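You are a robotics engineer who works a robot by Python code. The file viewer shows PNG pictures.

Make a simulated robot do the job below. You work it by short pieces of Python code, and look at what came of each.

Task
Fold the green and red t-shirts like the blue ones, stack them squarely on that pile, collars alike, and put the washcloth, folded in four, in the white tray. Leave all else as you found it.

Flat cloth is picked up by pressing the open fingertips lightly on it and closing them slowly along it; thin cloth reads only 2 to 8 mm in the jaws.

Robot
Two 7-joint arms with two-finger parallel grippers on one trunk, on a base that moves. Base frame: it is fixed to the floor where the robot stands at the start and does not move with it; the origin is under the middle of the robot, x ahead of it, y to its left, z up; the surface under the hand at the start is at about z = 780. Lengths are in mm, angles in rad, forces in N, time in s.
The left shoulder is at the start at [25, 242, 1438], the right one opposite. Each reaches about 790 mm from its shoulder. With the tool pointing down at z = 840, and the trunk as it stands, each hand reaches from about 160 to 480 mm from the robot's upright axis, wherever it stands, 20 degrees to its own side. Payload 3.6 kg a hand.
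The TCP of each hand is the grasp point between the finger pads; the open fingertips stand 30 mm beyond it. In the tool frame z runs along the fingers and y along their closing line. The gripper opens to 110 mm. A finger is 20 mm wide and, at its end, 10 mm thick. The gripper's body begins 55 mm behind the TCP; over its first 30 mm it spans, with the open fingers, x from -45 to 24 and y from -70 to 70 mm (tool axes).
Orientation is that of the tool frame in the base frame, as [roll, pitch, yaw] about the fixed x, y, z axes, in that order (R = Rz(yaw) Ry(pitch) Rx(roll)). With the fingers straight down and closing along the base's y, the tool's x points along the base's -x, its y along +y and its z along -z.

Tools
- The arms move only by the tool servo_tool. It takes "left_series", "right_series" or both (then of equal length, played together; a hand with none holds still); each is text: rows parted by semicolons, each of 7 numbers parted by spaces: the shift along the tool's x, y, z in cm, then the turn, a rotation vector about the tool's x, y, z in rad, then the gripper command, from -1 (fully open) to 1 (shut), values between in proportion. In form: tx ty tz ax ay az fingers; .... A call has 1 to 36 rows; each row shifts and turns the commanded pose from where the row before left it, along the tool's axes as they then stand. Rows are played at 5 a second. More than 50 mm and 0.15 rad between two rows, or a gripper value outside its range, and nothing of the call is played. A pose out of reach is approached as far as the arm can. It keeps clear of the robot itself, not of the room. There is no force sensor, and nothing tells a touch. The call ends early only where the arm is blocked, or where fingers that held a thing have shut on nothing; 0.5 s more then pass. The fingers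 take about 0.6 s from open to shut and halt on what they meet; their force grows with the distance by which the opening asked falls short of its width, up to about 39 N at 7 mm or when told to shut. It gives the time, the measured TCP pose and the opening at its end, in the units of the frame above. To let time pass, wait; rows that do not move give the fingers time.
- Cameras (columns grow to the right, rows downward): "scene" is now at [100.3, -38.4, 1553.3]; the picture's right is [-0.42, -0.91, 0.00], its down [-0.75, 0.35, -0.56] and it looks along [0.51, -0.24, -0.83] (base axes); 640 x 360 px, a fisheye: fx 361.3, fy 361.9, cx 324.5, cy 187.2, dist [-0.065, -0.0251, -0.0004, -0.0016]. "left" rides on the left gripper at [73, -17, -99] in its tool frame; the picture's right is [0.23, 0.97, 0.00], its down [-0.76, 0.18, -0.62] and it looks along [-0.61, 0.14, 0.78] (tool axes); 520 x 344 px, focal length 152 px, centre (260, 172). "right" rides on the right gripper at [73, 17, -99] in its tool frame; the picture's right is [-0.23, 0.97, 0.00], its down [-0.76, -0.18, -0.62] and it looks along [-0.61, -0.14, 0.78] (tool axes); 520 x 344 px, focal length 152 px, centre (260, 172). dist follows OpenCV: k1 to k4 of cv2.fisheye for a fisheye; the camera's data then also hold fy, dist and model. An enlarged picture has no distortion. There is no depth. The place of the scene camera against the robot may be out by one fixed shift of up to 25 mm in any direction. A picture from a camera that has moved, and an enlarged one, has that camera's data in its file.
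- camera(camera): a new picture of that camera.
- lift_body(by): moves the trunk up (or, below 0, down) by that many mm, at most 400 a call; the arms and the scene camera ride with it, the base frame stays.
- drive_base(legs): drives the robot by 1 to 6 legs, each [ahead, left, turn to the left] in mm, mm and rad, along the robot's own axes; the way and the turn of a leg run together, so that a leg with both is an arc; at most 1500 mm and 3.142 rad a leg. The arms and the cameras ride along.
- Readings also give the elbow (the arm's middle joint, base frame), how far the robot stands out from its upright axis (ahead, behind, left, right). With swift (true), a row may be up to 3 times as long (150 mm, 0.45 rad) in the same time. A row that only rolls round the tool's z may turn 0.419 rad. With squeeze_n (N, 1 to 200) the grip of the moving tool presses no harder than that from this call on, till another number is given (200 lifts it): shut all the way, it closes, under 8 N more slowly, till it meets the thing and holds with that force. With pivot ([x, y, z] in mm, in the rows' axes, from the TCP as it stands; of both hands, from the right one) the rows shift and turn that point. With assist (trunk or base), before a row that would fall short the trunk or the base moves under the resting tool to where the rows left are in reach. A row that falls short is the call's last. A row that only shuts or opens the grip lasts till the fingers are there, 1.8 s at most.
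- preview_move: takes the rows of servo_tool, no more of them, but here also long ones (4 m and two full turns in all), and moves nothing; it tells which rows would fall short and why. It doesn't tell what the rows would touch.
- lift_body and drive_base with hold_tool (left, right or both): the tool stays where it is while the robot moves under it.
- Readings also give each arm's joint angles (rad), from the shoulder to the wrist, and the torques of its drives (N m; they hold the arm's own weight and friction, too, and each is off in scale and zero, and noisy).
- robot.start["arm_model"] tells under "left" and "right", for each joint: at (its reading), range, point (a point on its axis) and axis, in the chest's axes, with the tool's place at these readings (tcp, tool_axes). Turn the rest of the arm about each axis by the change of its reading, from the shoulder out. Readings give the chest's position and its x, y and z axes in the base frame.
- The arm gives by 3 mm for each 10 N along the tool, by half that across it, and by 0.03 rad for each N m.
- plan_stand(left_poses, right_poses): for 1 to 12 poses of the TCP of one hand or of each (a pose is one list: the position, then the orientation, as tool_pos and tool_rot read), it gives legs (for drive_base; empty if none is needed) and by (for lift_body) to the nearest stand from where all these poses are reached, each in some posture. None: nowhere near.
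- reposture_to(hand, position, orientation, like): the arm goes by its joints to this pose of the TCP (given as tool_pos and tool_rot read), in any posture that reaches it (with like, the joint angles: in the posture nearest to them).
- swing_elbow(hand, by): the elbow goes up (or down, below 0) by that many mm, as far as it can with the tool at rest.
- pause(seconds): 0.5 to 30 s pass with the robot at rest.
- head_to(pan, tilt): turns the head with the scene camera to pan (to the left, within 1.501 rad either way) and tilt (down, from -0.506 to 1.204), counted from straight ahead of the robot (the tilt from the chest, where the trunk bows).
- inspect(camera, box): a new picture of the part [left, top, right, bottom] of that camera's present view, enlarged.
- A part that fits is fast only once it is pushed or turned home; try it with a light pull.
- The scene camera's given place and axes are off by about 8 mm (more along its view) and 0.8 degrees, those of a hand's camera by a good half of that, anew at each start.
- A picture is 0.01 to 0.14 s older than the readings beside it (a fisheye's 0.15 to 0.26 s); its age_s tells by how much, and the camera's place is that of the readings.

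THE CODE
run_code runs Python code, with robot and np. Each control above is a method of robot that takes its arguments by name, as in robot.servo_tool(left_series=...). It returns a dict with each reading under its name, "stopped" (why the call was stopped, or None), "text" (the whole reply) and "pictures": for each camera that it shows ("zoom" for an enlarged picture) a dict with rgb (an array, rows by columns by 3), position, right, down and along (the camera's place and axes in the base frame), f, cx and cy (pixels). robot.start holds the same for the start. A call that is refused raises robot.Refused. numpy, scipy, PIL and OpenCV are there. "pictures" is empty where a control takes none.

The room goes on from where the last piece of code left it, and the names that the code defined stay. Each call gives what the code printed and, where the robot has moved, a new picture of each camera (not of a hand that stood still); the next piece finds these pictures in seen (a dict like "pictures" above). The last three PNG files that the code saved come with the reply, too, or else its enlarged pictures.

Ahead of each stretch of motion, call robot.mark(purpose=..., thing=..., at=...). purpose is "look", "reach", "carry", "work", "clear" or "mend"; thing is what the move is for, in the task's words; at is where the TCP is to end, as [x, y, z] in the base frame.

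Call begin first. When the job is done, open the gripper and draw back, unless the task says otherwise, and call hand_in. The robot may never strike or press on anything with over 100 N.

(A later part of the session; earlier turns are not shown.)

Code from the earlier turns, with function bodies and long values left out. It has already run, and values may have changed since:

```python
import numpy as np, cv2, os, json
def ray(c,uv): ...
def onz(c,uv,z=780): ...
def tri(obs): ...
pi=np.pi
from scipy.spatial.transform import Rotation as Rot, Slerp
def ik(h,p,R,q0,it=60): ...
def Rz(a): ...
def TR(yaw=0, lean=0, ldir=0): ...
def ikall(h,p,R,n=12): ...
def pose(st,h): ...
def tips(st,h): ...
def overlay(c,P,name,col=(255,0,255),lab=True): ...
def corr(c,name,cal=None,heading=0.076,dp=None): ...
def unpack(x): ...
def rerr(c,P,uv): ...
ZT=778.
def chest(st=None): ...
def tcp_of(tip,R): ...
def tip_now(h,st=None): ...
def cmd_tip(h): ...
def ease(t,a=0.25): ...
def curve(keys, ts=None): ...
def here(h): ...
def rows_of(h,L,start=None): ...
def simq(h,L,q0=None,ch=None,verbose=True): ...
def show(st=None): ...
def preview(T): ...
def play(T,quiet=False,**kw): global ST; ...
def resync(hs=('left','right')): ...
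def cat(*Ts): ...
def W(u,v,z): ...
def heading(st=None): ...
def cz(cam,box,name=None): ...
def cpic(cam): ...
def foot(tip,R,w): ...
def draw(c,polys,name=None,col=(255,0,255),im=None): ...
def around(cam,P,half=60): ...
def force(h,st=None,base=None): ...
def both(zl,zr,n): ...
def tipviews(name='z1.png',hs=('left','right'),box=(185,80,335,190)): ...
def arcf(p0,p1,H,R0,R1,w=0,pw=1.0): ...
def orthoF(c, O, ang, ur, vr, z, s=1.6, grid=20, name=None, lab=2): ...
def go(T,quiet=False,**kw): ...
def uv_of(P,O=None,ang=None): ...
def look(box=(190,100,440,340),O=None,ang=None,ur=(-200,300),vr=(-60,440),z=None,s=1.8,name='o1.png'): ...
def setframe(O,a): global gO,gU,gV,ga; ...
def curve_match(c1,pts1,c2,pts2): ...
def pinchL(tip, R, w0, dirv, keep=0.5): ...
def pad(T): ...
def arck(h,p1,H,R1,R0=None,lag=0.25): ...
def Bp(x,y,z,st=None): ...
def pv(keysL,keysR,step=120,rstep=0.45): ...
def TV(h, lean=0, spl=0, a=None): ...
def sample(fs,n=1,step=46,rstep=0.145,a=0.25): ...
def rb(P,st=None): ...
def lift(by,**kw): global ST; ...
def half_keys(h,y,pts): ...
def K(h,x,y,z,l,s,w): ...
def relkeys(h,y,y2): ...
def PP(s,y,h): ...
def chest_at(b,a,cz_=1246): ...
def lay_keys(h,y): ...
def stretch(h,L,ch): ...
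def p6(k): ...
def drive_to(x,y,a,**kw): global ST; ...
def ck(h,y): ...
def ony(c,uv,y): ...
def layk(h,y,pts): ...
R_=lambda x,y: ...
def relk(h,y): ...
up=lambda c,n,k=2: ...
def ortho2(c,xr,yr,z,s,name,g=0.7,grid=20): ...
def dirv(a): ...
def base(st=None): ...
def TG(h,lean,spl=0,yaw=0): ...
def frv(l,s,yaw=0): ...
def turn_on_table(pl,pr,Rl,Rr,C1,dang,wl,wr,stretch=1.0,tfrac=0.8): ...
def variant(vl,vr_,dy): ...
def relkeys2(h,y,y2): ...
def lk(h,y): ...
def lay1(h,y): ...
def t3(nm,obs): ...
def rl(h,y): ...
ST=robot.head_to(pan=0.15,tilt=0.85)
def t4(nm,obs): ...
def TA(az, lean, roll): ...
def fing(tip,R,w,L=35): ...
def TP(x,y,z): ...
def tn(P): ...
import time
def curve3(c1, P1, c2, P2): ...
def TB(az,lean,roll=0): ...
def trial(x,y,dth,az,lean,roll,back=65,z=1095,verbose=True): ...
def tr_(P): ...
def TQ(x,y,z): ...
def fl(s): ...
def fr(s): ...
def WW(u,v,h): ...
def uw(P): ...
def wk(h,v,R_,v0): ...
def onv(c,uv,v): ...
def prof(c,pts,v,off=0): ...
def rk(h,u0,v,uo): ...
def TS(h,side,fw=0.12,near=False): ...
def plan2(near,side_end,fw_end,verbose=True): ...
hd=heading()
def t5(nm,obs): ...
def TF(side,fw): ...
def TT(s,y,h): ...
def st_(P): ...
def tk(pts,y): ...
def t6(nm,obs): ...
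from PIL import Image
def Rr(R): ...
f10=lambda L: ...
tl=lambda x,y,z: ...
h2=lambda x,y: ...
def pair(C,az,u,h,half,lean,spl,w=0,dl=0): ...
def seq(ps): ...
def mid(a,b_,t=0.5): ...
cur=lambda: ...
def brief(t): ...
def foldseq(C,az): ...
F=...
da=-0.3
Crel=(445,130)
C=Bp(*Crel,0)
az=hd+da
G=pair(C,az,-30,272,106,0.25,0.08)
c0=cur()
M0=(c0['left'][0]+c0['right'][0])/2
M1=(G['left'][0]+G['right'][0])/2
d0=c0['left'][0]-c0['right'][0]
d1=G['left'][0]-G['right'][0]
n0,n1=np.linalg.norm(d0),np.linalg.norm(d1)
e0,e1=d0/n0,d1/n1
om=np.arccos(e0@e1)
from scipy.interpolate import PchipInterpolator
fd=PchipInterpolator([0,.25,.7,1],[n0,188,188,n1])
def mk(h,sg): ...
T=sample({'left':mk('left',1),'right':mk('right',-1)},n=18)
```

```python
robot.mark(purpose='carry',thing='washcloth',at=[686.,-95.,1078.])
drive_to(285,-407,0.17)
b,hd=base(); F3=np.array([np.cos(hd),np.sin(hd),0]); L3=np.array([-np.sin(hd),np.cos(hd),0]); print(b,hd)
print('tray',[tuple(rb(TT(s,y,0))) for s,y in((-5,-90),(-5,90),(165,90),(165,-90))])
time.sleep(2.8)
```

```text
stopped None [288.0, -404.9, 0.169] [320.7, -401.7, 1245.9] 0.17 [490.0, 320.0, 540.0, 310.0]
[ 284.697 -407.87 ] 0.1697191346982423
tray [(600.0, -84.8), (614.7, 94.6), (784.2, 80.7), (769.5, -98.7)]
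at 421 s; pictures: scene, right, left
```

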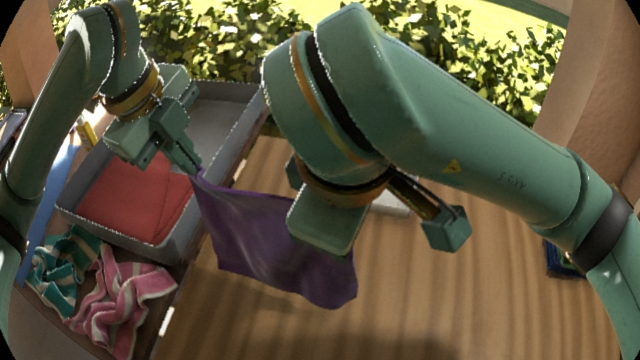

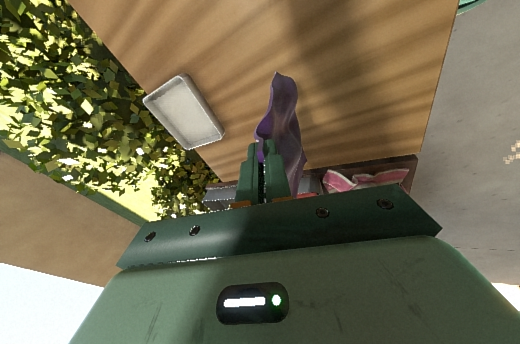

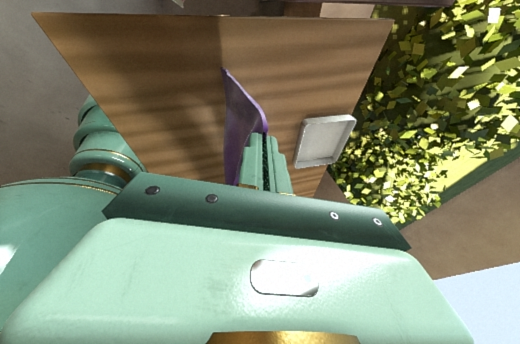

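```python
zs=cz('scene',(170,130,390,330),'z1.png'); zl=cz('left',(190,50,340,200)); zr=cz('right',(190,50,340,200))
Image.fromarray(zr['rgb']).resize((1040,688),Image.LANCZOS).save('z3.png')
Image.fromarray(zl['rgb']).resize((1040,688),Image.LANCZOS).save('z2.png')
show()
```

```text
left tip [ 686.2  -95.2 1050. ] cmd [ 686.2  -95.2 1050. ] w 3.0 q [0.939, 0.819, -0.571, 2.107, 2.169, -2.445, -0.01] tq [11.41, 5.16, 5.27, 1.75, -0.11, -0.14, -0.01]
right tip [ 659.8 -304.5 1047.9] cmd [ 659.8 -304.5 1047.9] w 3.0 q [1.288, 0.033, -1.183, 1.932, 2.859, 2.859, 2.192] tq [9.19, -1.11, 7.98, 1.52, -0.2, -0.28, -0.08]
at 425 s; pictures: z1.png, z3.png, z2.png
```

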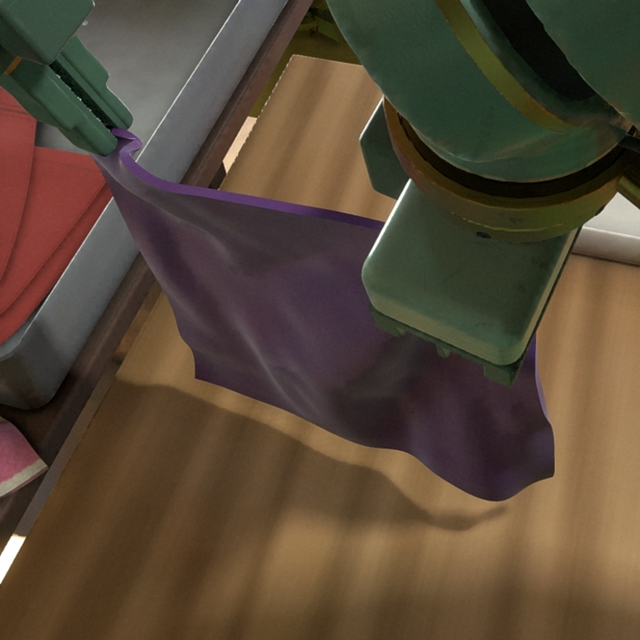

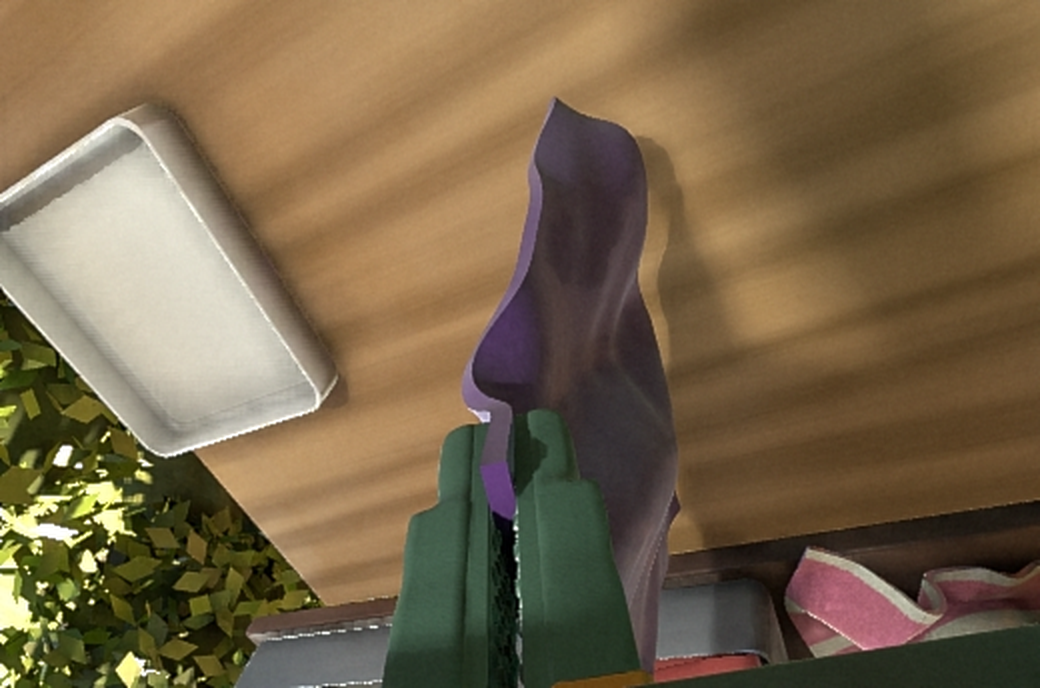

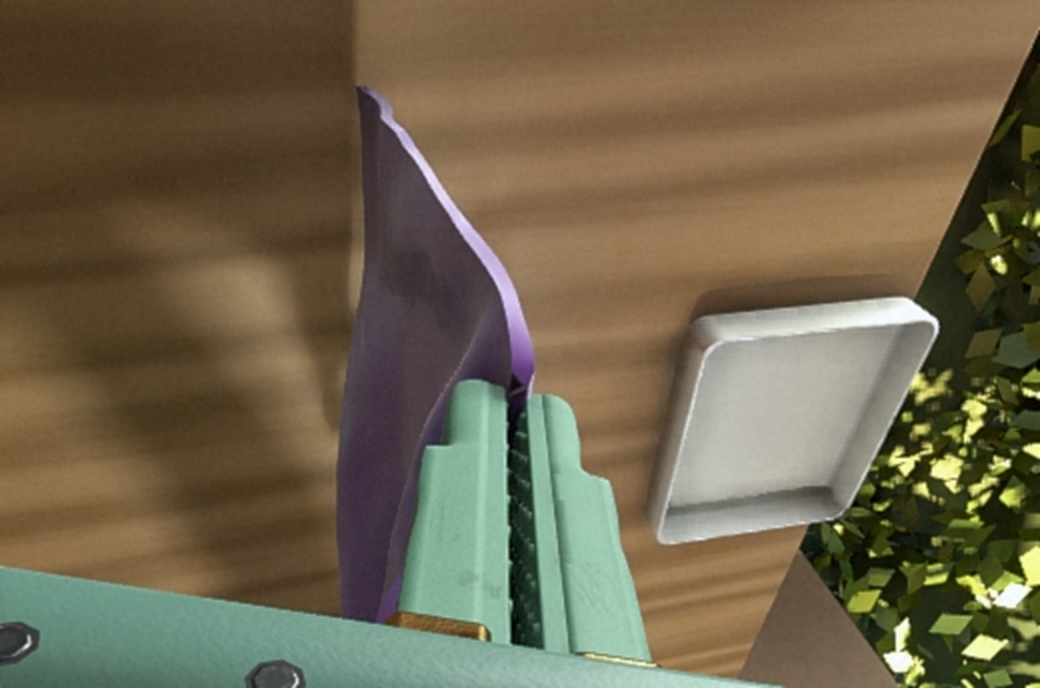

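```python
az=hd+da; C=Bp(*Crel,0)
U=np.array([np.cos(az),np.sin(az),0]); Lw=np.array([-np.sin(az),np.cos(az),0])
def ul(P): return np.array([(P-C)@U,(P-C)@Lw,P[2]-ZT]).round(1)
D_,r_=tri([(zs,(196,379)),(zl,h2(362,88))]); C_,r2=tri([(zs,(553,476)),(zr,h2(555,97))])
print(ul(D_),r_,ul(C_),r2,np.linalg.norm(D_-C_))
for h in('left','right'): print(h,ul(tip_now(h,ST)))
# corners in the jaws: cut rays with the jaw mid-plane
for h,c,pts in(('left',zl,[(515,390),(515,345),(520,400)]),('right',zr,[(497,463),(497,420),(503,515)])):
    tp=tip_now(h,ST); R=pose(ST,h)[1]
    for p in pts:
        d=ray(c,h2(*p)); o=c['position']; t=((tp-o)@R[:,1])/(d@R[:,1]); print(h,p,(R.T@(o+t*d-tp)).round(1))
# top edge in the vertical plane of the hands
def onplane(c,uv,P0,n):
    d=ray(c,uv); o=np.asarray(c['position']); return o+d*((P0-o)@n)/(d@n)
for p in[(120,132),(135,145),(128,160),(160,183),(220,195),(300,207),(380,224)]: print(p,ul(onplane(zs,p,tip_now('left',ST),U)))
```

```text
[-36.2 114.3  33.6] [1.0897098893472246, 1.0903477024058847] [  -5.6 -127.    60.7] [1.5206541769958093, 1.5206456583193897] 244.75382918787923
left [-29.2 106.5 272. ]
right [ -28.2 -104.5  269.9]
left (515, 390) [12.2  0.  -3.8]
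left (515, 345) [13.7 -0.  14.9]
left (520, 400) [ 15.3  -0.  -14.2]
right (497, 463) [  6.9  -0.  -14.1]
right (497, 420) [ 7.3 -0.   2.2]
right (503, 515) [  1.9  -0.  -23.9]
(120, 132) [-29.2  96.9 272.4]
(135, 145) [-29.2  90.1 266.6]
(128, 160) [-29.2  99.5 251.7]
(160, 183) [-29.2  83.  242.8]
(220, 195) [-29.2  45.  253.1]
(300, 207) [-29.2  -1.5 268.6]
(380, 224) [-29.2 -42.6 278.9]
at 425 s; pictures: none, as the robot has not moved
```

```python
def fp(u,h,l,half=112,offR=15,spL=0.2,spR=0.0,w=0,duR=0,hR=None,dl=0):
    c=np.r_[C[:2],ZT+h]+u*U+dl*Lw; RL=TV('left',l,spL,az); RR_=TV('right',l,spR,az)
    pr=c-half*Lw+offR*RR_[:,2]+duR*U
    if hR is not None: pr[2]=ZT+hR
    return {'left':(c+half*Lw,RL,w),'right':(pr,RR_,w)}
def path(ps,n,ts=None,**kw): return sample({h:curve([p[h] for p in ps],ts) for h in ps[0]},n=n,**kw)
G=fp(-30,266,0.22)
T=path([cur(),G],4)
robot.mark(purpose='work',thing='washcloth',at=[float(x) for x in tcp_of(*G['left'][:2])])
go(T); time.sleep(2)
```

```text
NOT PLAYED: right hand would fall short: row 3 (row 3: joint 5, 6 at its end (1 is at the shoulder); short by 5.0 mm and 0.035 rad; another posture of the arm reaches the last pose; with assist the robot looks for a place from which the rows are in reach)
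at 425 s; pictures: scene
```

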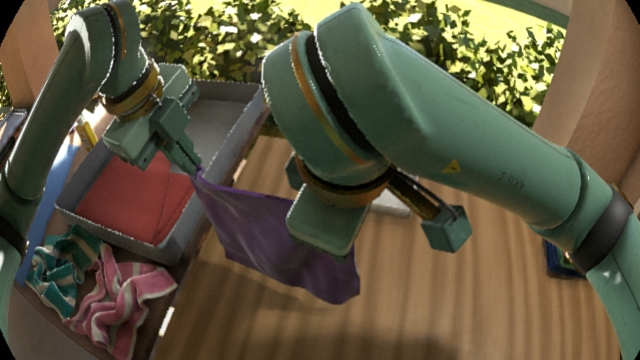

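```python
zs=cz('scene',(170,130,390,330),'z1.png'); zl=cz('left',(190,50,340,200)); zr=cz('right',(190,50,340,200))
Image.fromarray(zr['rgb']).resize((1040,688),Image.LANCZOS).save('z3.png')
Image.fromarray(zl['rgb']).resize((1040,688),Image.LANCZOS).save('z2.png')
```

```text
at 425 s; pictures: z1.png, z3.png, z2.png
```

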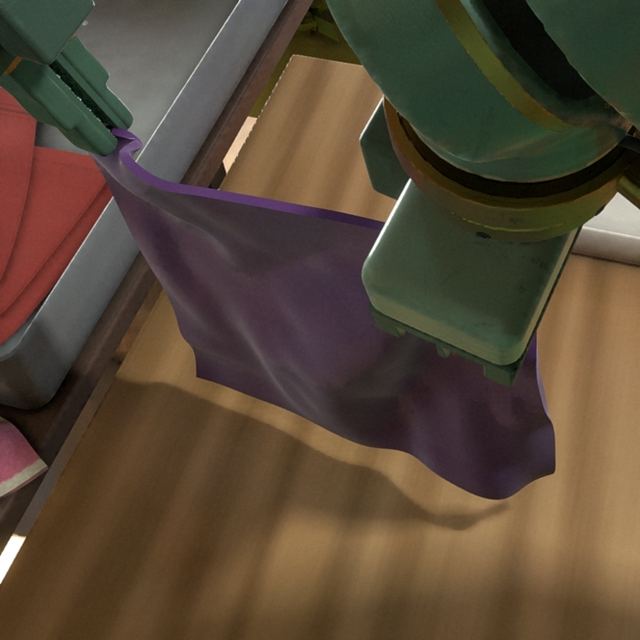

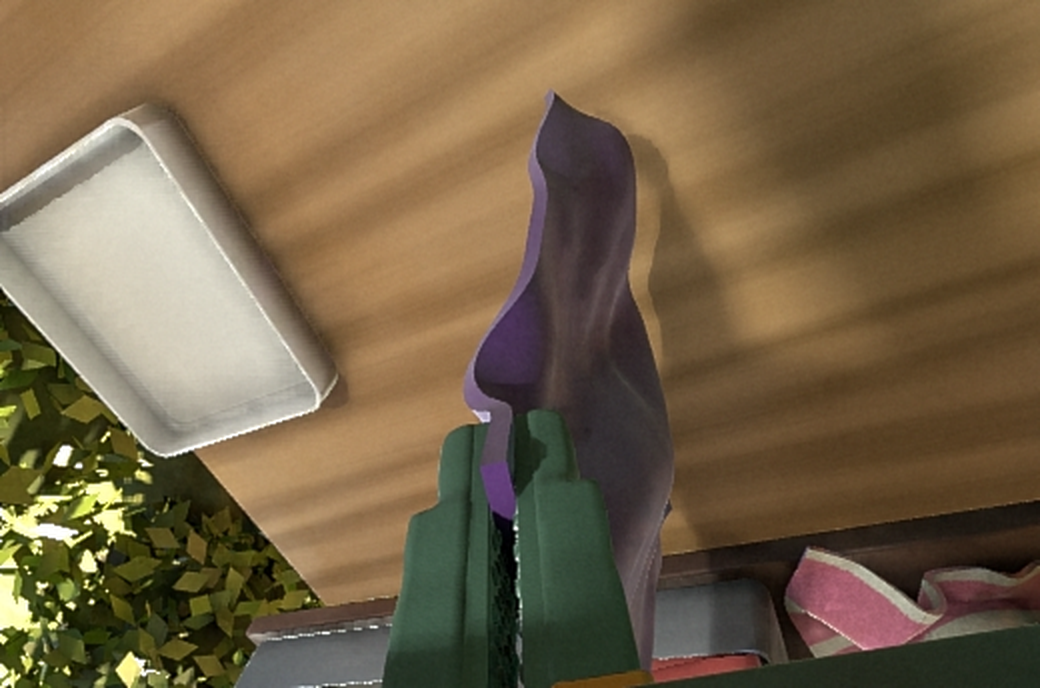

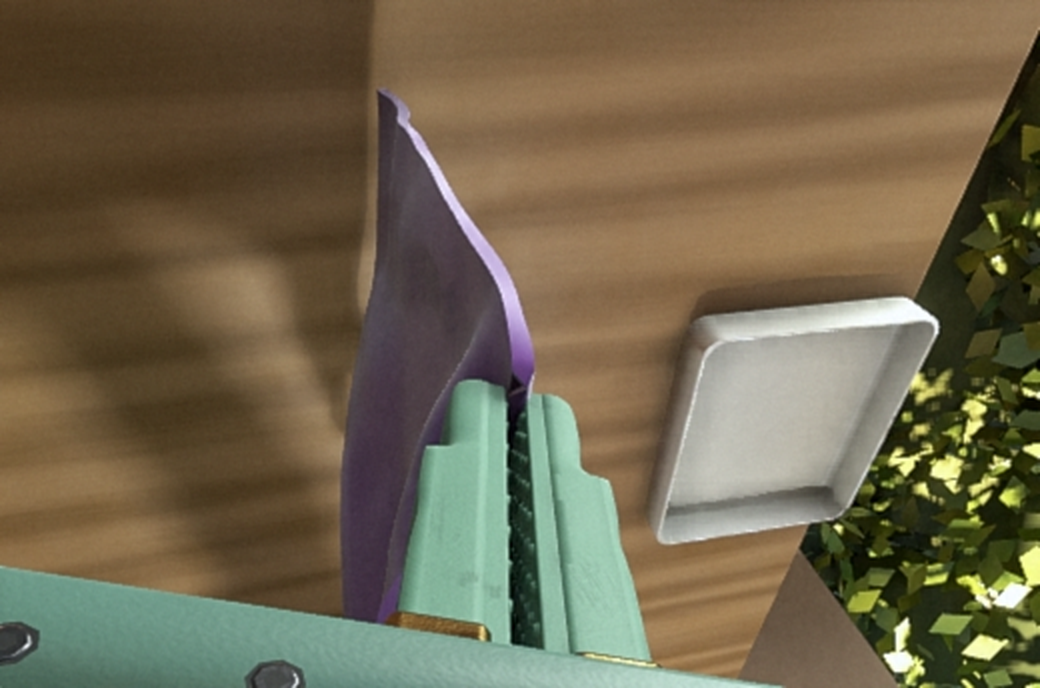

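```python
for spR,l0,u0 in((0.08,0.25,-30),(0.08,0.3,-25),(0.04,0.3,-25),(0.0,0.33,-20),(0.12,0.25,-30)):
    ps=[fp(u0,266,l0,spR=spR),fp(u0+15,240,l0,spR=spR),fp(60,200,.3,spR=spR),fp(105,145,.28,spR=spR),fp(138,88,.25,spR=spR),fp(105,62,.5,spR=spR),fp(65,42,.7,spR=spR),fp(19,22,.72,spR=spR,hR=19),fp(-15,55,.68,spR=spR)]
    print(spR,l0,u0,brief(preview(seq(ps))))
print(ST['right_elbow'],rb(ST['right_elbow']))
```

```text
0.08 0.25 -30 OK
0.08 0.3 -25 OK
0.04 0.3 -25 OK
0.0 0.33 -20 OK
0.12 0.25 -30 OK
[668.1, -570.0, 1138.0] [ 350.5 -224.6]
at 425 s; pictures: scene
```

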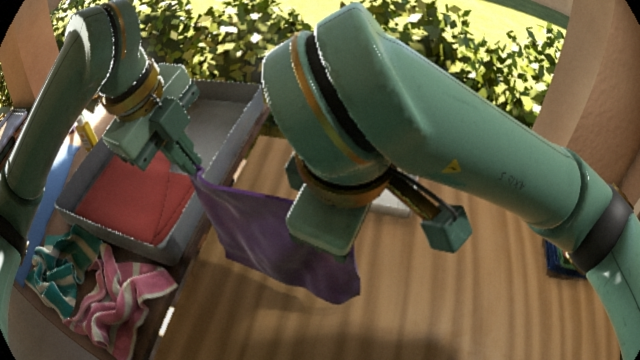

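```python
G=fp(-28,268,0.3,spR=0.04)
T=path([cur(),G],5)
robot.mark(purpose='work',thing='washcloth',at=[float(x) for x in tcp_of(*G['left'][:2])])
go(T); time.sleep(2.5)
```

```text
left tip [ 687.4  -89.4 1046.2] cmd [ 688.1  -89.9 1046. ] w 3.0 q [0.796, 0.803, -0.387, 2.087, 2.136, -2.361, -0.188] tq [10.74, 6.46, 5.19, 2.15, -0.04, 0.03, -0.04]
right tip [ 663.4 -312.1 1031.8] cmd [ 663.5 -312.  1031.7] w 3.0 q [1.293, 0.044, -1.251, 1.93, 2.822, 2.864, 2.199] tq [9.47, -1.36, 7.66, 1.74, -0.15, -0.14, -0.12]
at 427 s; pictures: scene, right, left
```

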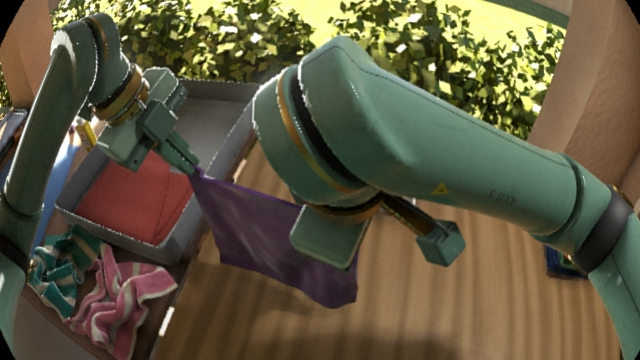

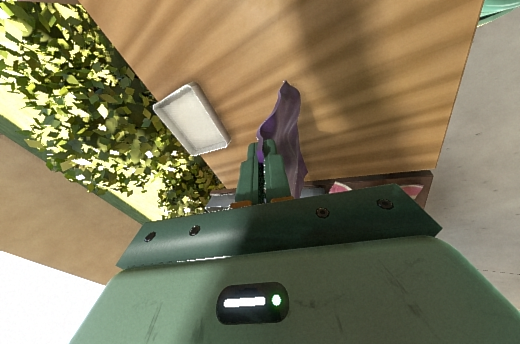

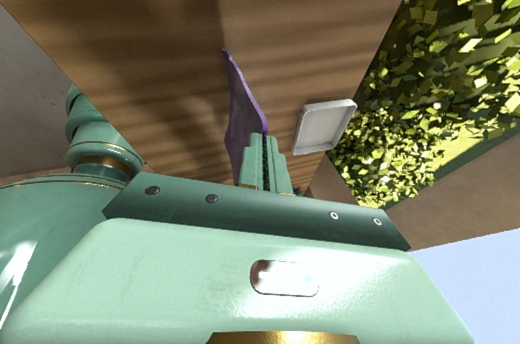

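```python
def views(sb=(170,130,390,330),hb=(190,50,340,200)):
    global zs,zl,zr
    zs=cz('scene',sb,'z1.png'); zl=cz('left',hb); zr=cz('right',hb)
    Image.fromarray(zl['rgb']).resize((1040,688),Image.LANCZOS).save('z2.png')
    Image.fromarray(zr['rgb']).resize((1040,688),Image.LANCZOS).save('z3.png')
views()
```

```text
at 428 s; pictures: z1.png, z2.png, z3.png
```

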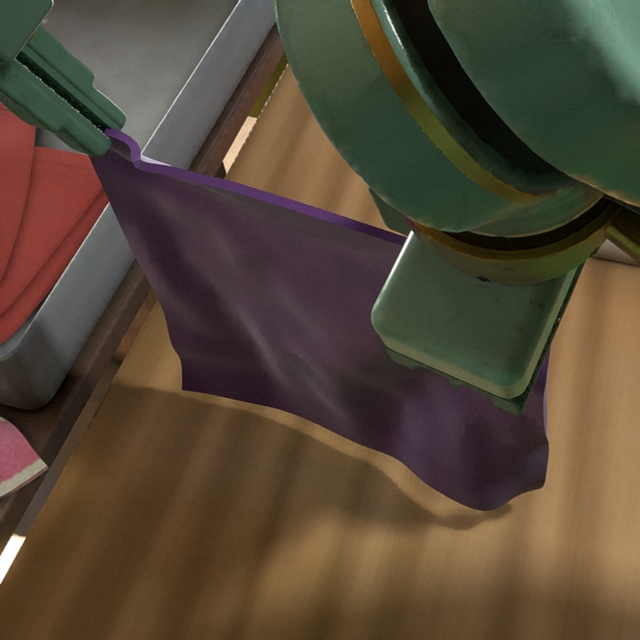

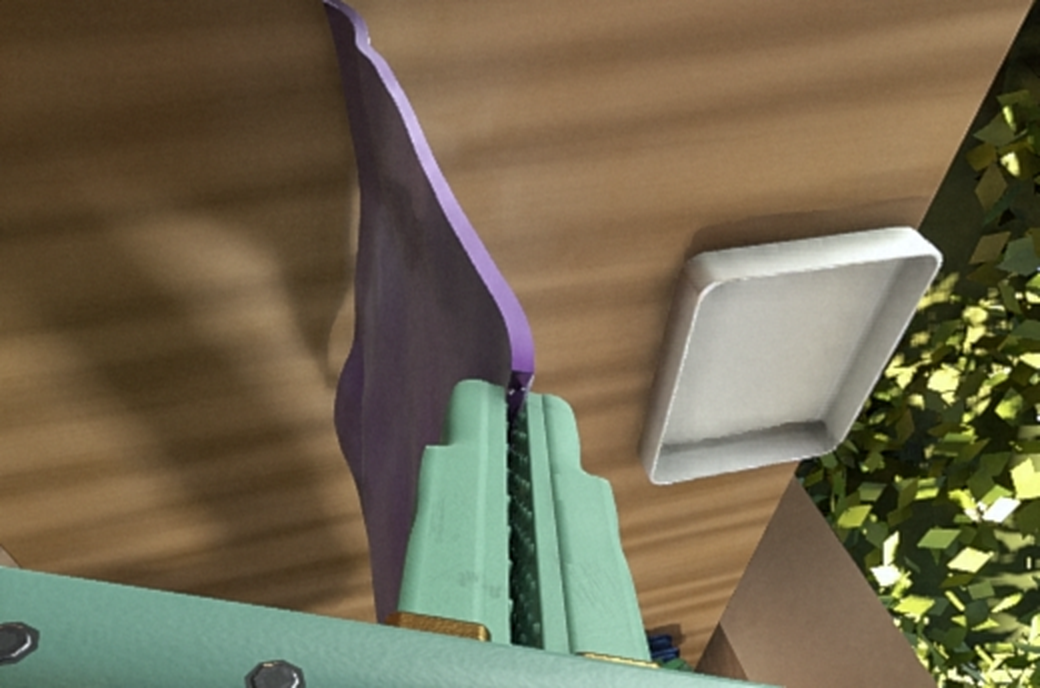

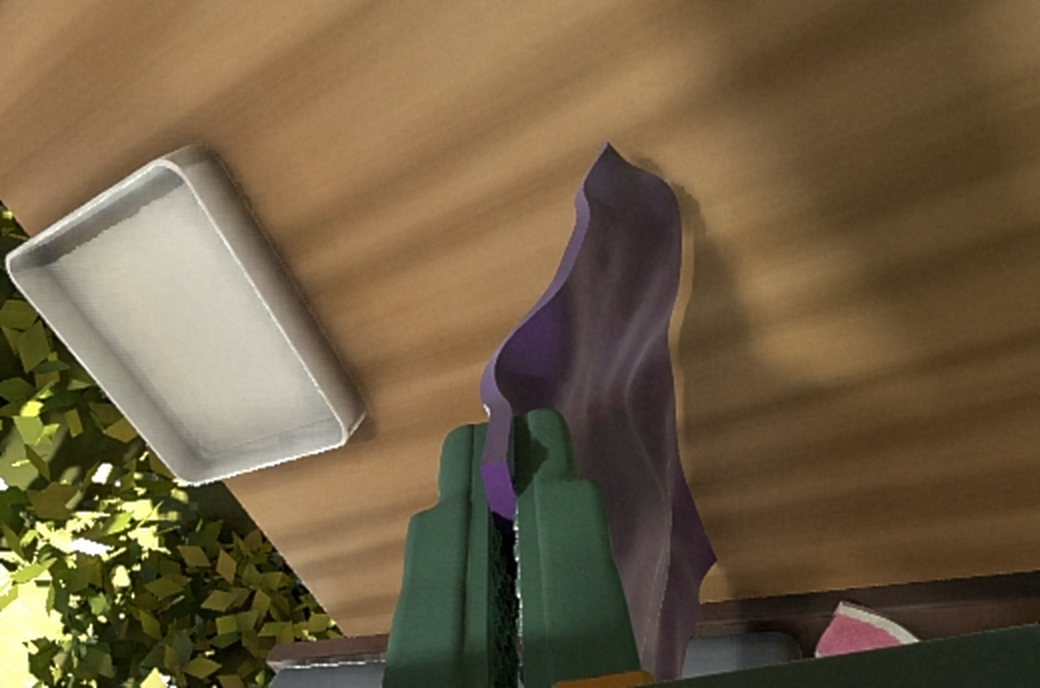

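```python
kw=dict(spR=0.04)
ps=[cur(),fp(-10,243,.3,**kw),fp(30,215,.3,**kw),fp(88,196,.3,**kw),fp(122,150,.28,**kw),fp(143,92,.27,**kw)]
T=path(ps,18)
robot.mark(purpose='work',thing='washcloth',at=[float(x) for x in tcp_of(*ps[-1]['left'][:2])])
go(T)
```

```text
left tip [ 857.6 -112.4  869.2] cmd [ 857.7 -112.1  870. ] w 3.0 q [0.867, 0.222, -0.351, 1.1, 1.223, -1.861, -1.082] tq [16.04, 2.62, 2.46, 5.68, 0.19, 0.18, -0.03]
right tip [ 832.5 -333.6  855.8] cmd [ 832.6 -334.1  855.6] w 3.0 q [0.744, -0.171, -0.581, 1.229, 2.498, 2.025, 1.787] tq [9.77, -4.39, 1.29, 6.15, -0.26, -0.19, -0.09]
at 432 s; pictures: scene, right, left
```

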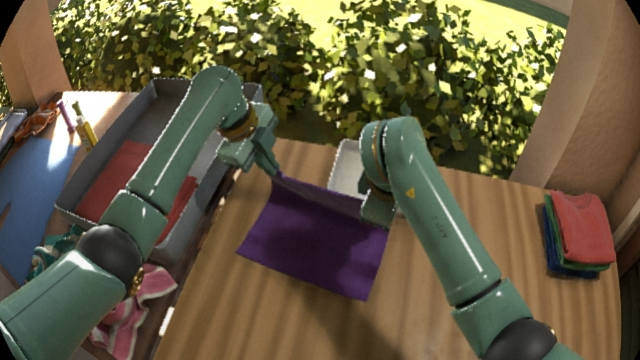

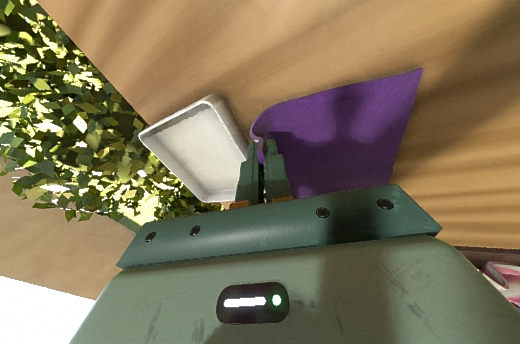

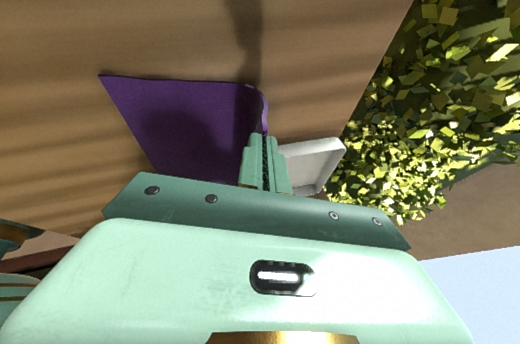

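```python
views((170,130,390,330),(160,0,400,200))
im=orthoF(zs,C,az,(-60,200),(-180,180),783,s=2.5,grid=10,name='z1.png',lab=4)
```

```text
at 432 s; pictures: z2.png, z3.png, z1.png
```

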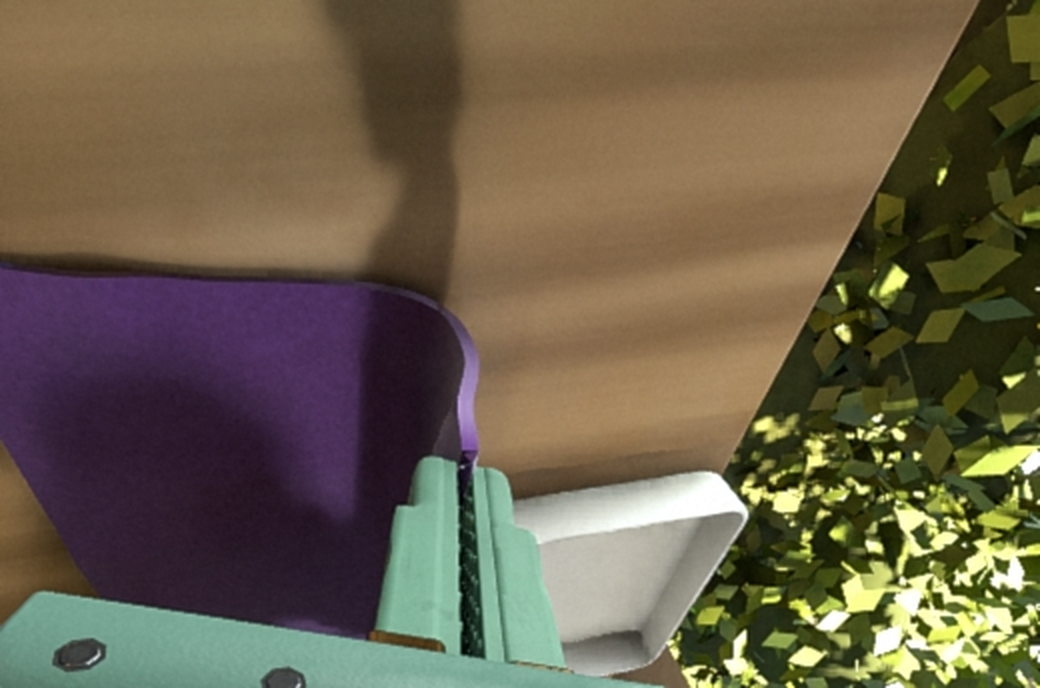

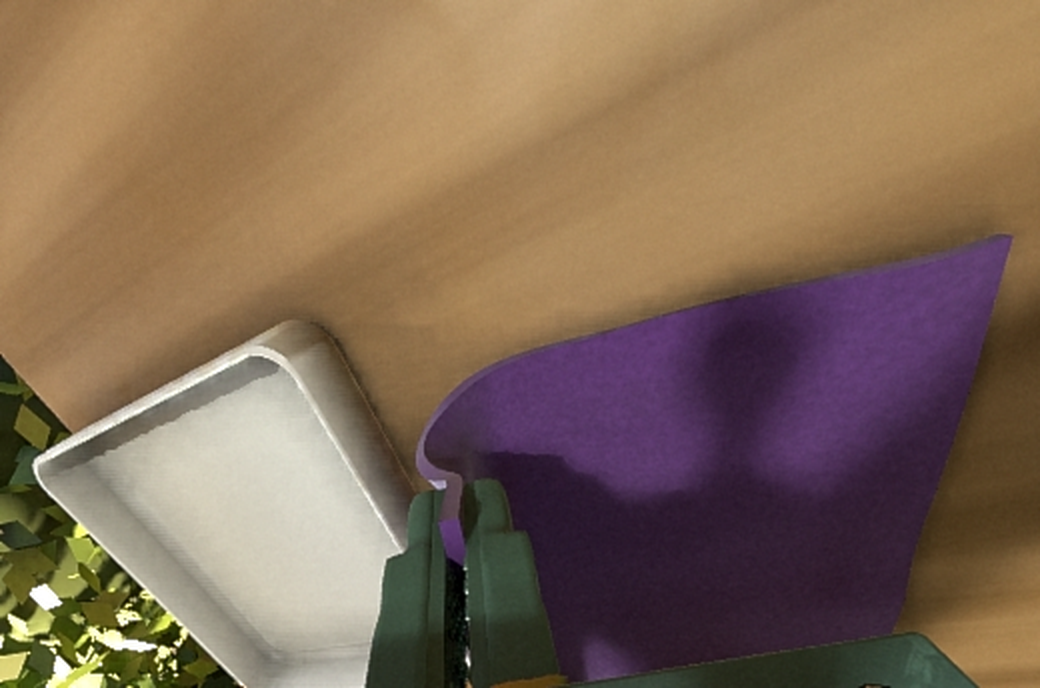

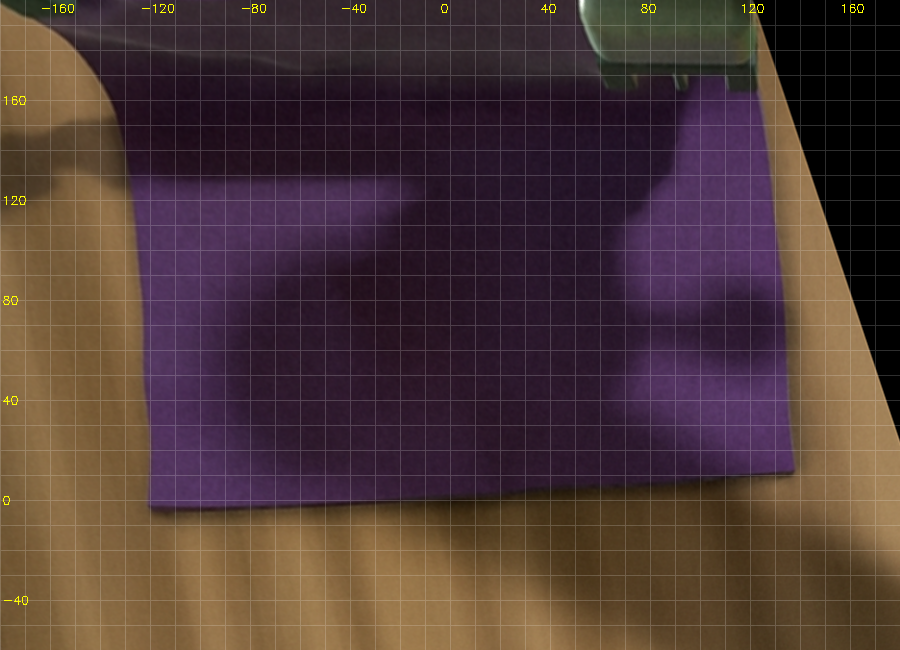

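```python
cl=corr(seen['left'],'left',heading=hd); cr=corr(seen['right'],'right',heading=hd)
Dl=onz(cl,(99,75),783); Cr=onz(zr,h2(1010,236),783); print(ul(Dl),ul(Cr),np.linalg.norm(Dl-Cr))
Ds=C+(-3)*U+121*Lw; Cs=C+11*U-137*Lw; Ds[2]=Cs[2]=783
Dm=(Dl+Ds)/2; Cm=(Cr+Cs)/2
C_old,az_old=C.copy(),az
C=(Dm+Cm)/2; Lw=(Dm-Cm); Lw[2]=0; Lw/=np.linalg.norm(Lw); U=np.array([Lw[1],-Lw[0],0]); az=np.arctan2(U[1],U[0]); print(C,az-az_old)
for h in('left','right'): print(h,ul(tip_now(h,ST)))
ps=[cur(),fp(112,66,.48,**kw),fp(72,44,.68,**kw,hR=35),fp(32,28,.74,**kw,hR=23)]
T=path(ps,10); print(preview(T))
```

```text
[ -2.  120.2   5. ] [  13.4 -137.6    5. ] 258.227584447389
[ 705.054 -213.496  783.   ] 0.057021176527494694
left [144.7 112.   91.2]
right [ 135.9 -110.4   77.8]
every row is in reach
at 432 s; pictures: scene
```

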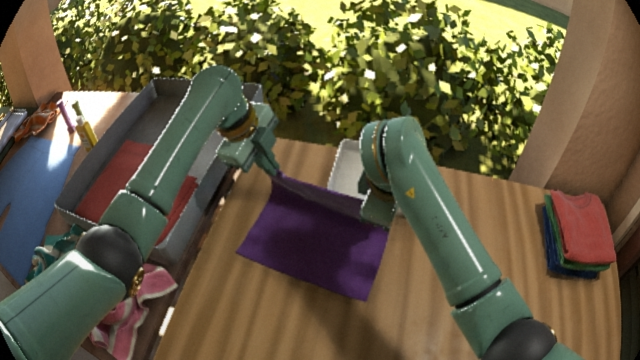

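```python
robot.mark(purpose='work',thing='washcloth',at=[float(x) for x in tcp_of(*ps[-1]['left'][:2])])
go(T)
views((190,150,410,330),(120,0,400,200))
im=orthoF(zs,C,az,(-60,200),(-180,180),786,s=2.5,grid=10,name='z1.png',lab=4)
```

```text
left tip [ 745.1 -104.6  806.6] cmd [ 745.2 -104.1  806. ] w 2.6 q [0.127, 0.408, -0.195, 1.768, 0.951, -1.143, -1.384] tq [7.4, 4.38, 2.58, 5.92, 0.13, 0.46, 0.02]
right tip [ 739.3 -327.4  800.9] cmd [ 738.9 -327.7  801. ] w 3.0 q [0.288, -0.082, -0.874, 1.56, 2.093, 1.649, 2.199] tq [5.89, -5.88, 1.03, 6.51, -0.69, -0.43, -0.09]
at 434 s; pictures: scene, right, left, z2.png, z3.png, z1.png
```

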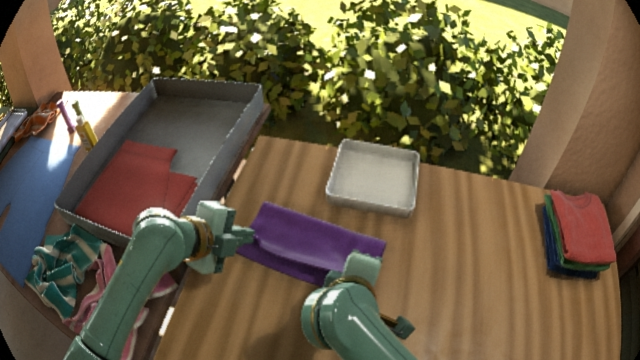

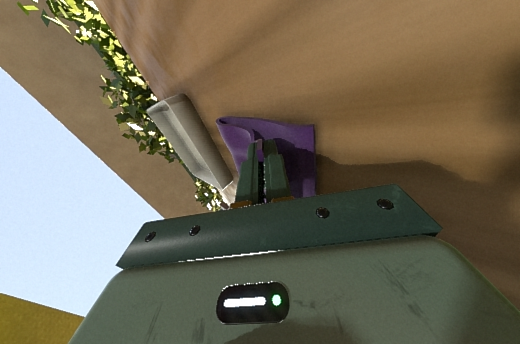

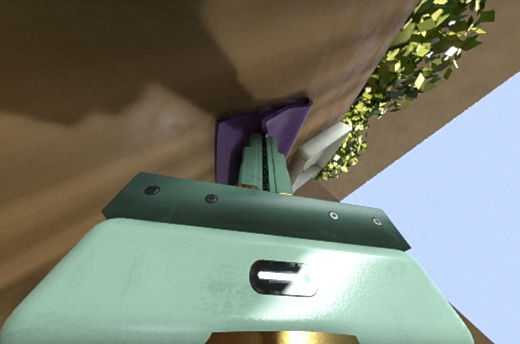

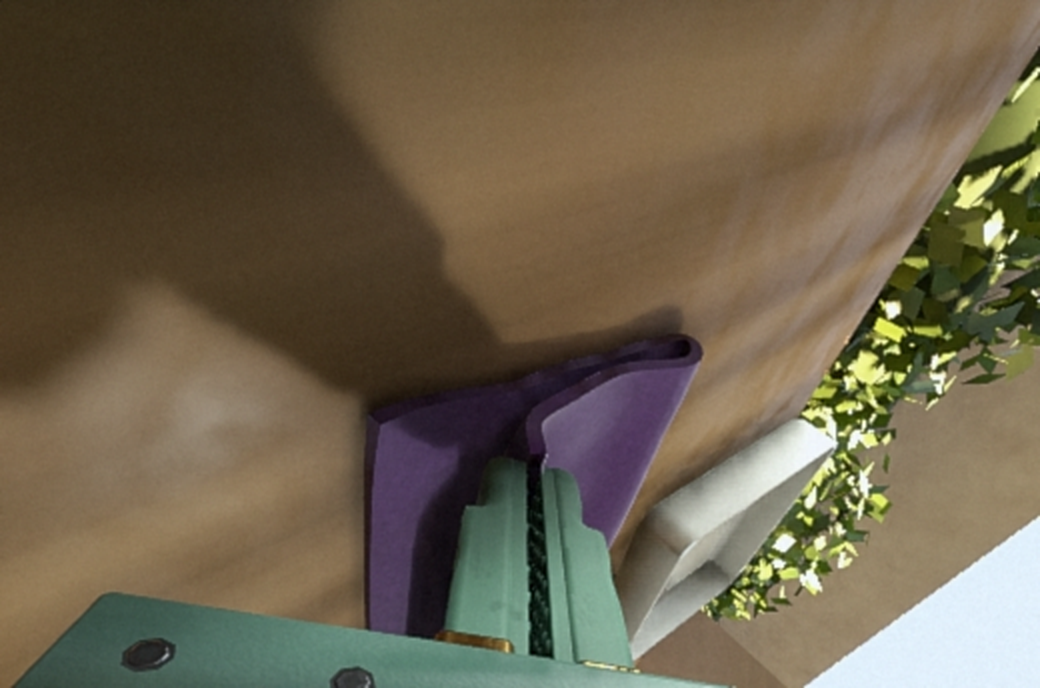

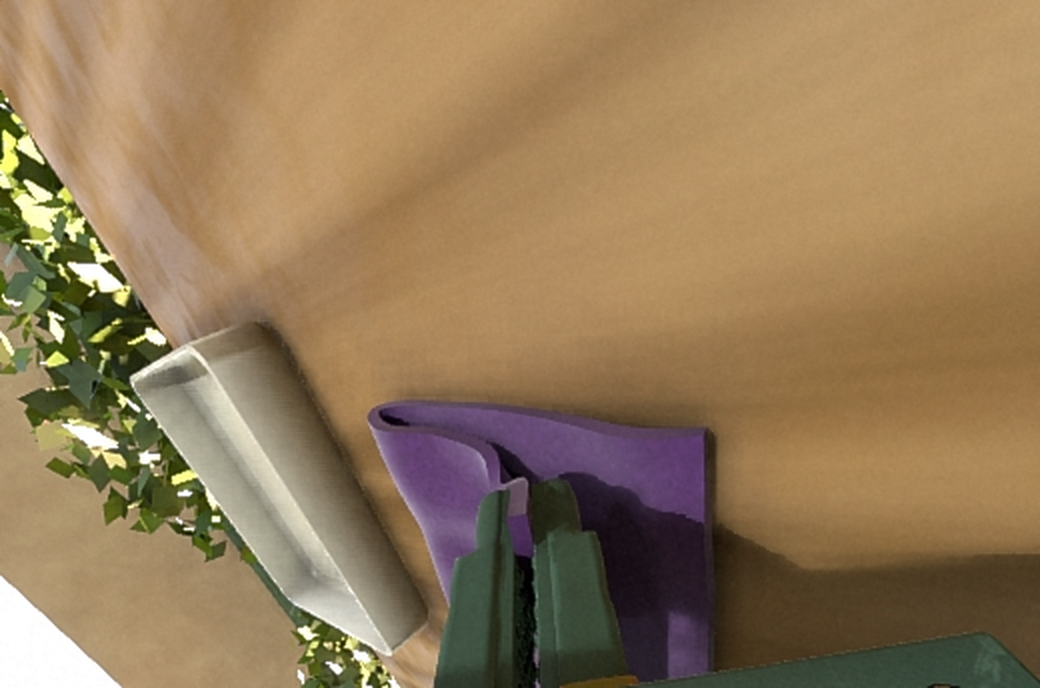

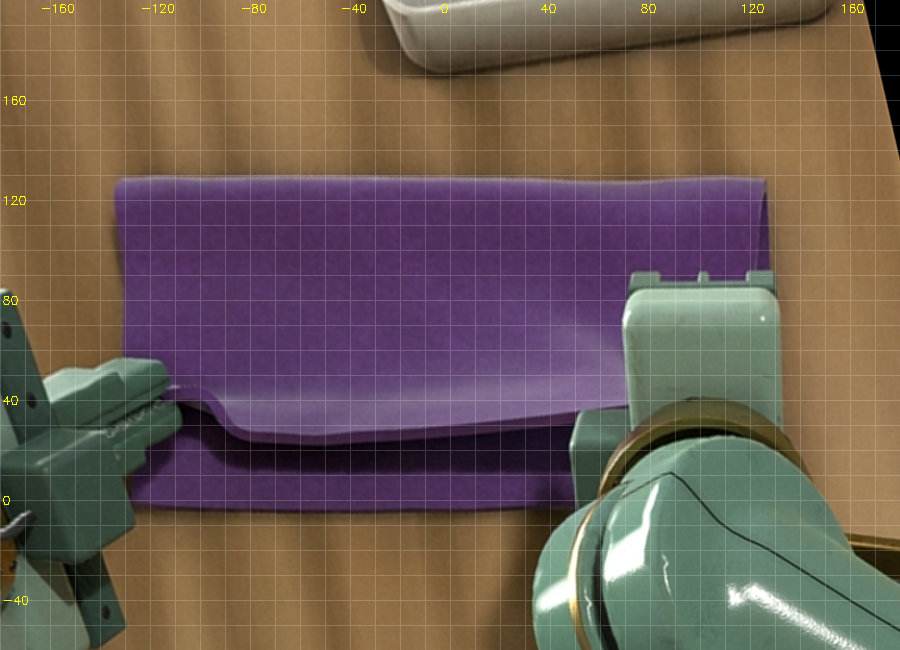

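```python
print(ul(onz(zl,h2(700,348),786)),ul(onz(zl,h2(370,412),783.5)),ul(onz(zr,h2(370,418),786)),ul(onz(zr,h2(707,430),783.5)))
ps=[cur(),fp(12,21,.76,**kw,hR=19,duR=2,half=113)]
T=path(ps,4)
robot.mark(purpose='work',thing='washcloth',at=[float(x) for x in tcp_of(*ps[-1]['left'][:2])])
go(T)
views((190,150,410,330),(170,60,360,200))
im=orthoF(zs,C,az,(-60,200),(-180,180),786,s=2.5,grid=10,name='z1.png',lab=4)
```

```text
[131.3 128.7   8. ] [ -2.  132.4   5.5] [ 134.9 -122.     8. ] [  -1.2 -132.9    5.5]
left tip [ 724.9 -101.7  798.7] cmd [ 725.3 -101.7  799. ] w 2.6 q [0.047, 0.431, -0.178, 1.806, 0.942, -1.072, -1.422] tq [5.84, 4.84, 2.76, 6.29, 0.01, 0.64, 0.02]
right tip [ 721.4 -326.5  796.8] cmd [ 721.1 -327.4  797. ] w 3.0 q [0.241, -0.077, -0.904, 1.581, 2.037, 1.641, 2.236] tq [5.5, -5.32, 1.15, 6.62, -0.72, -0.33, 0.0]
at 435 s; pictures: scene, right, left, z2.png, z3.png, z1.png
```

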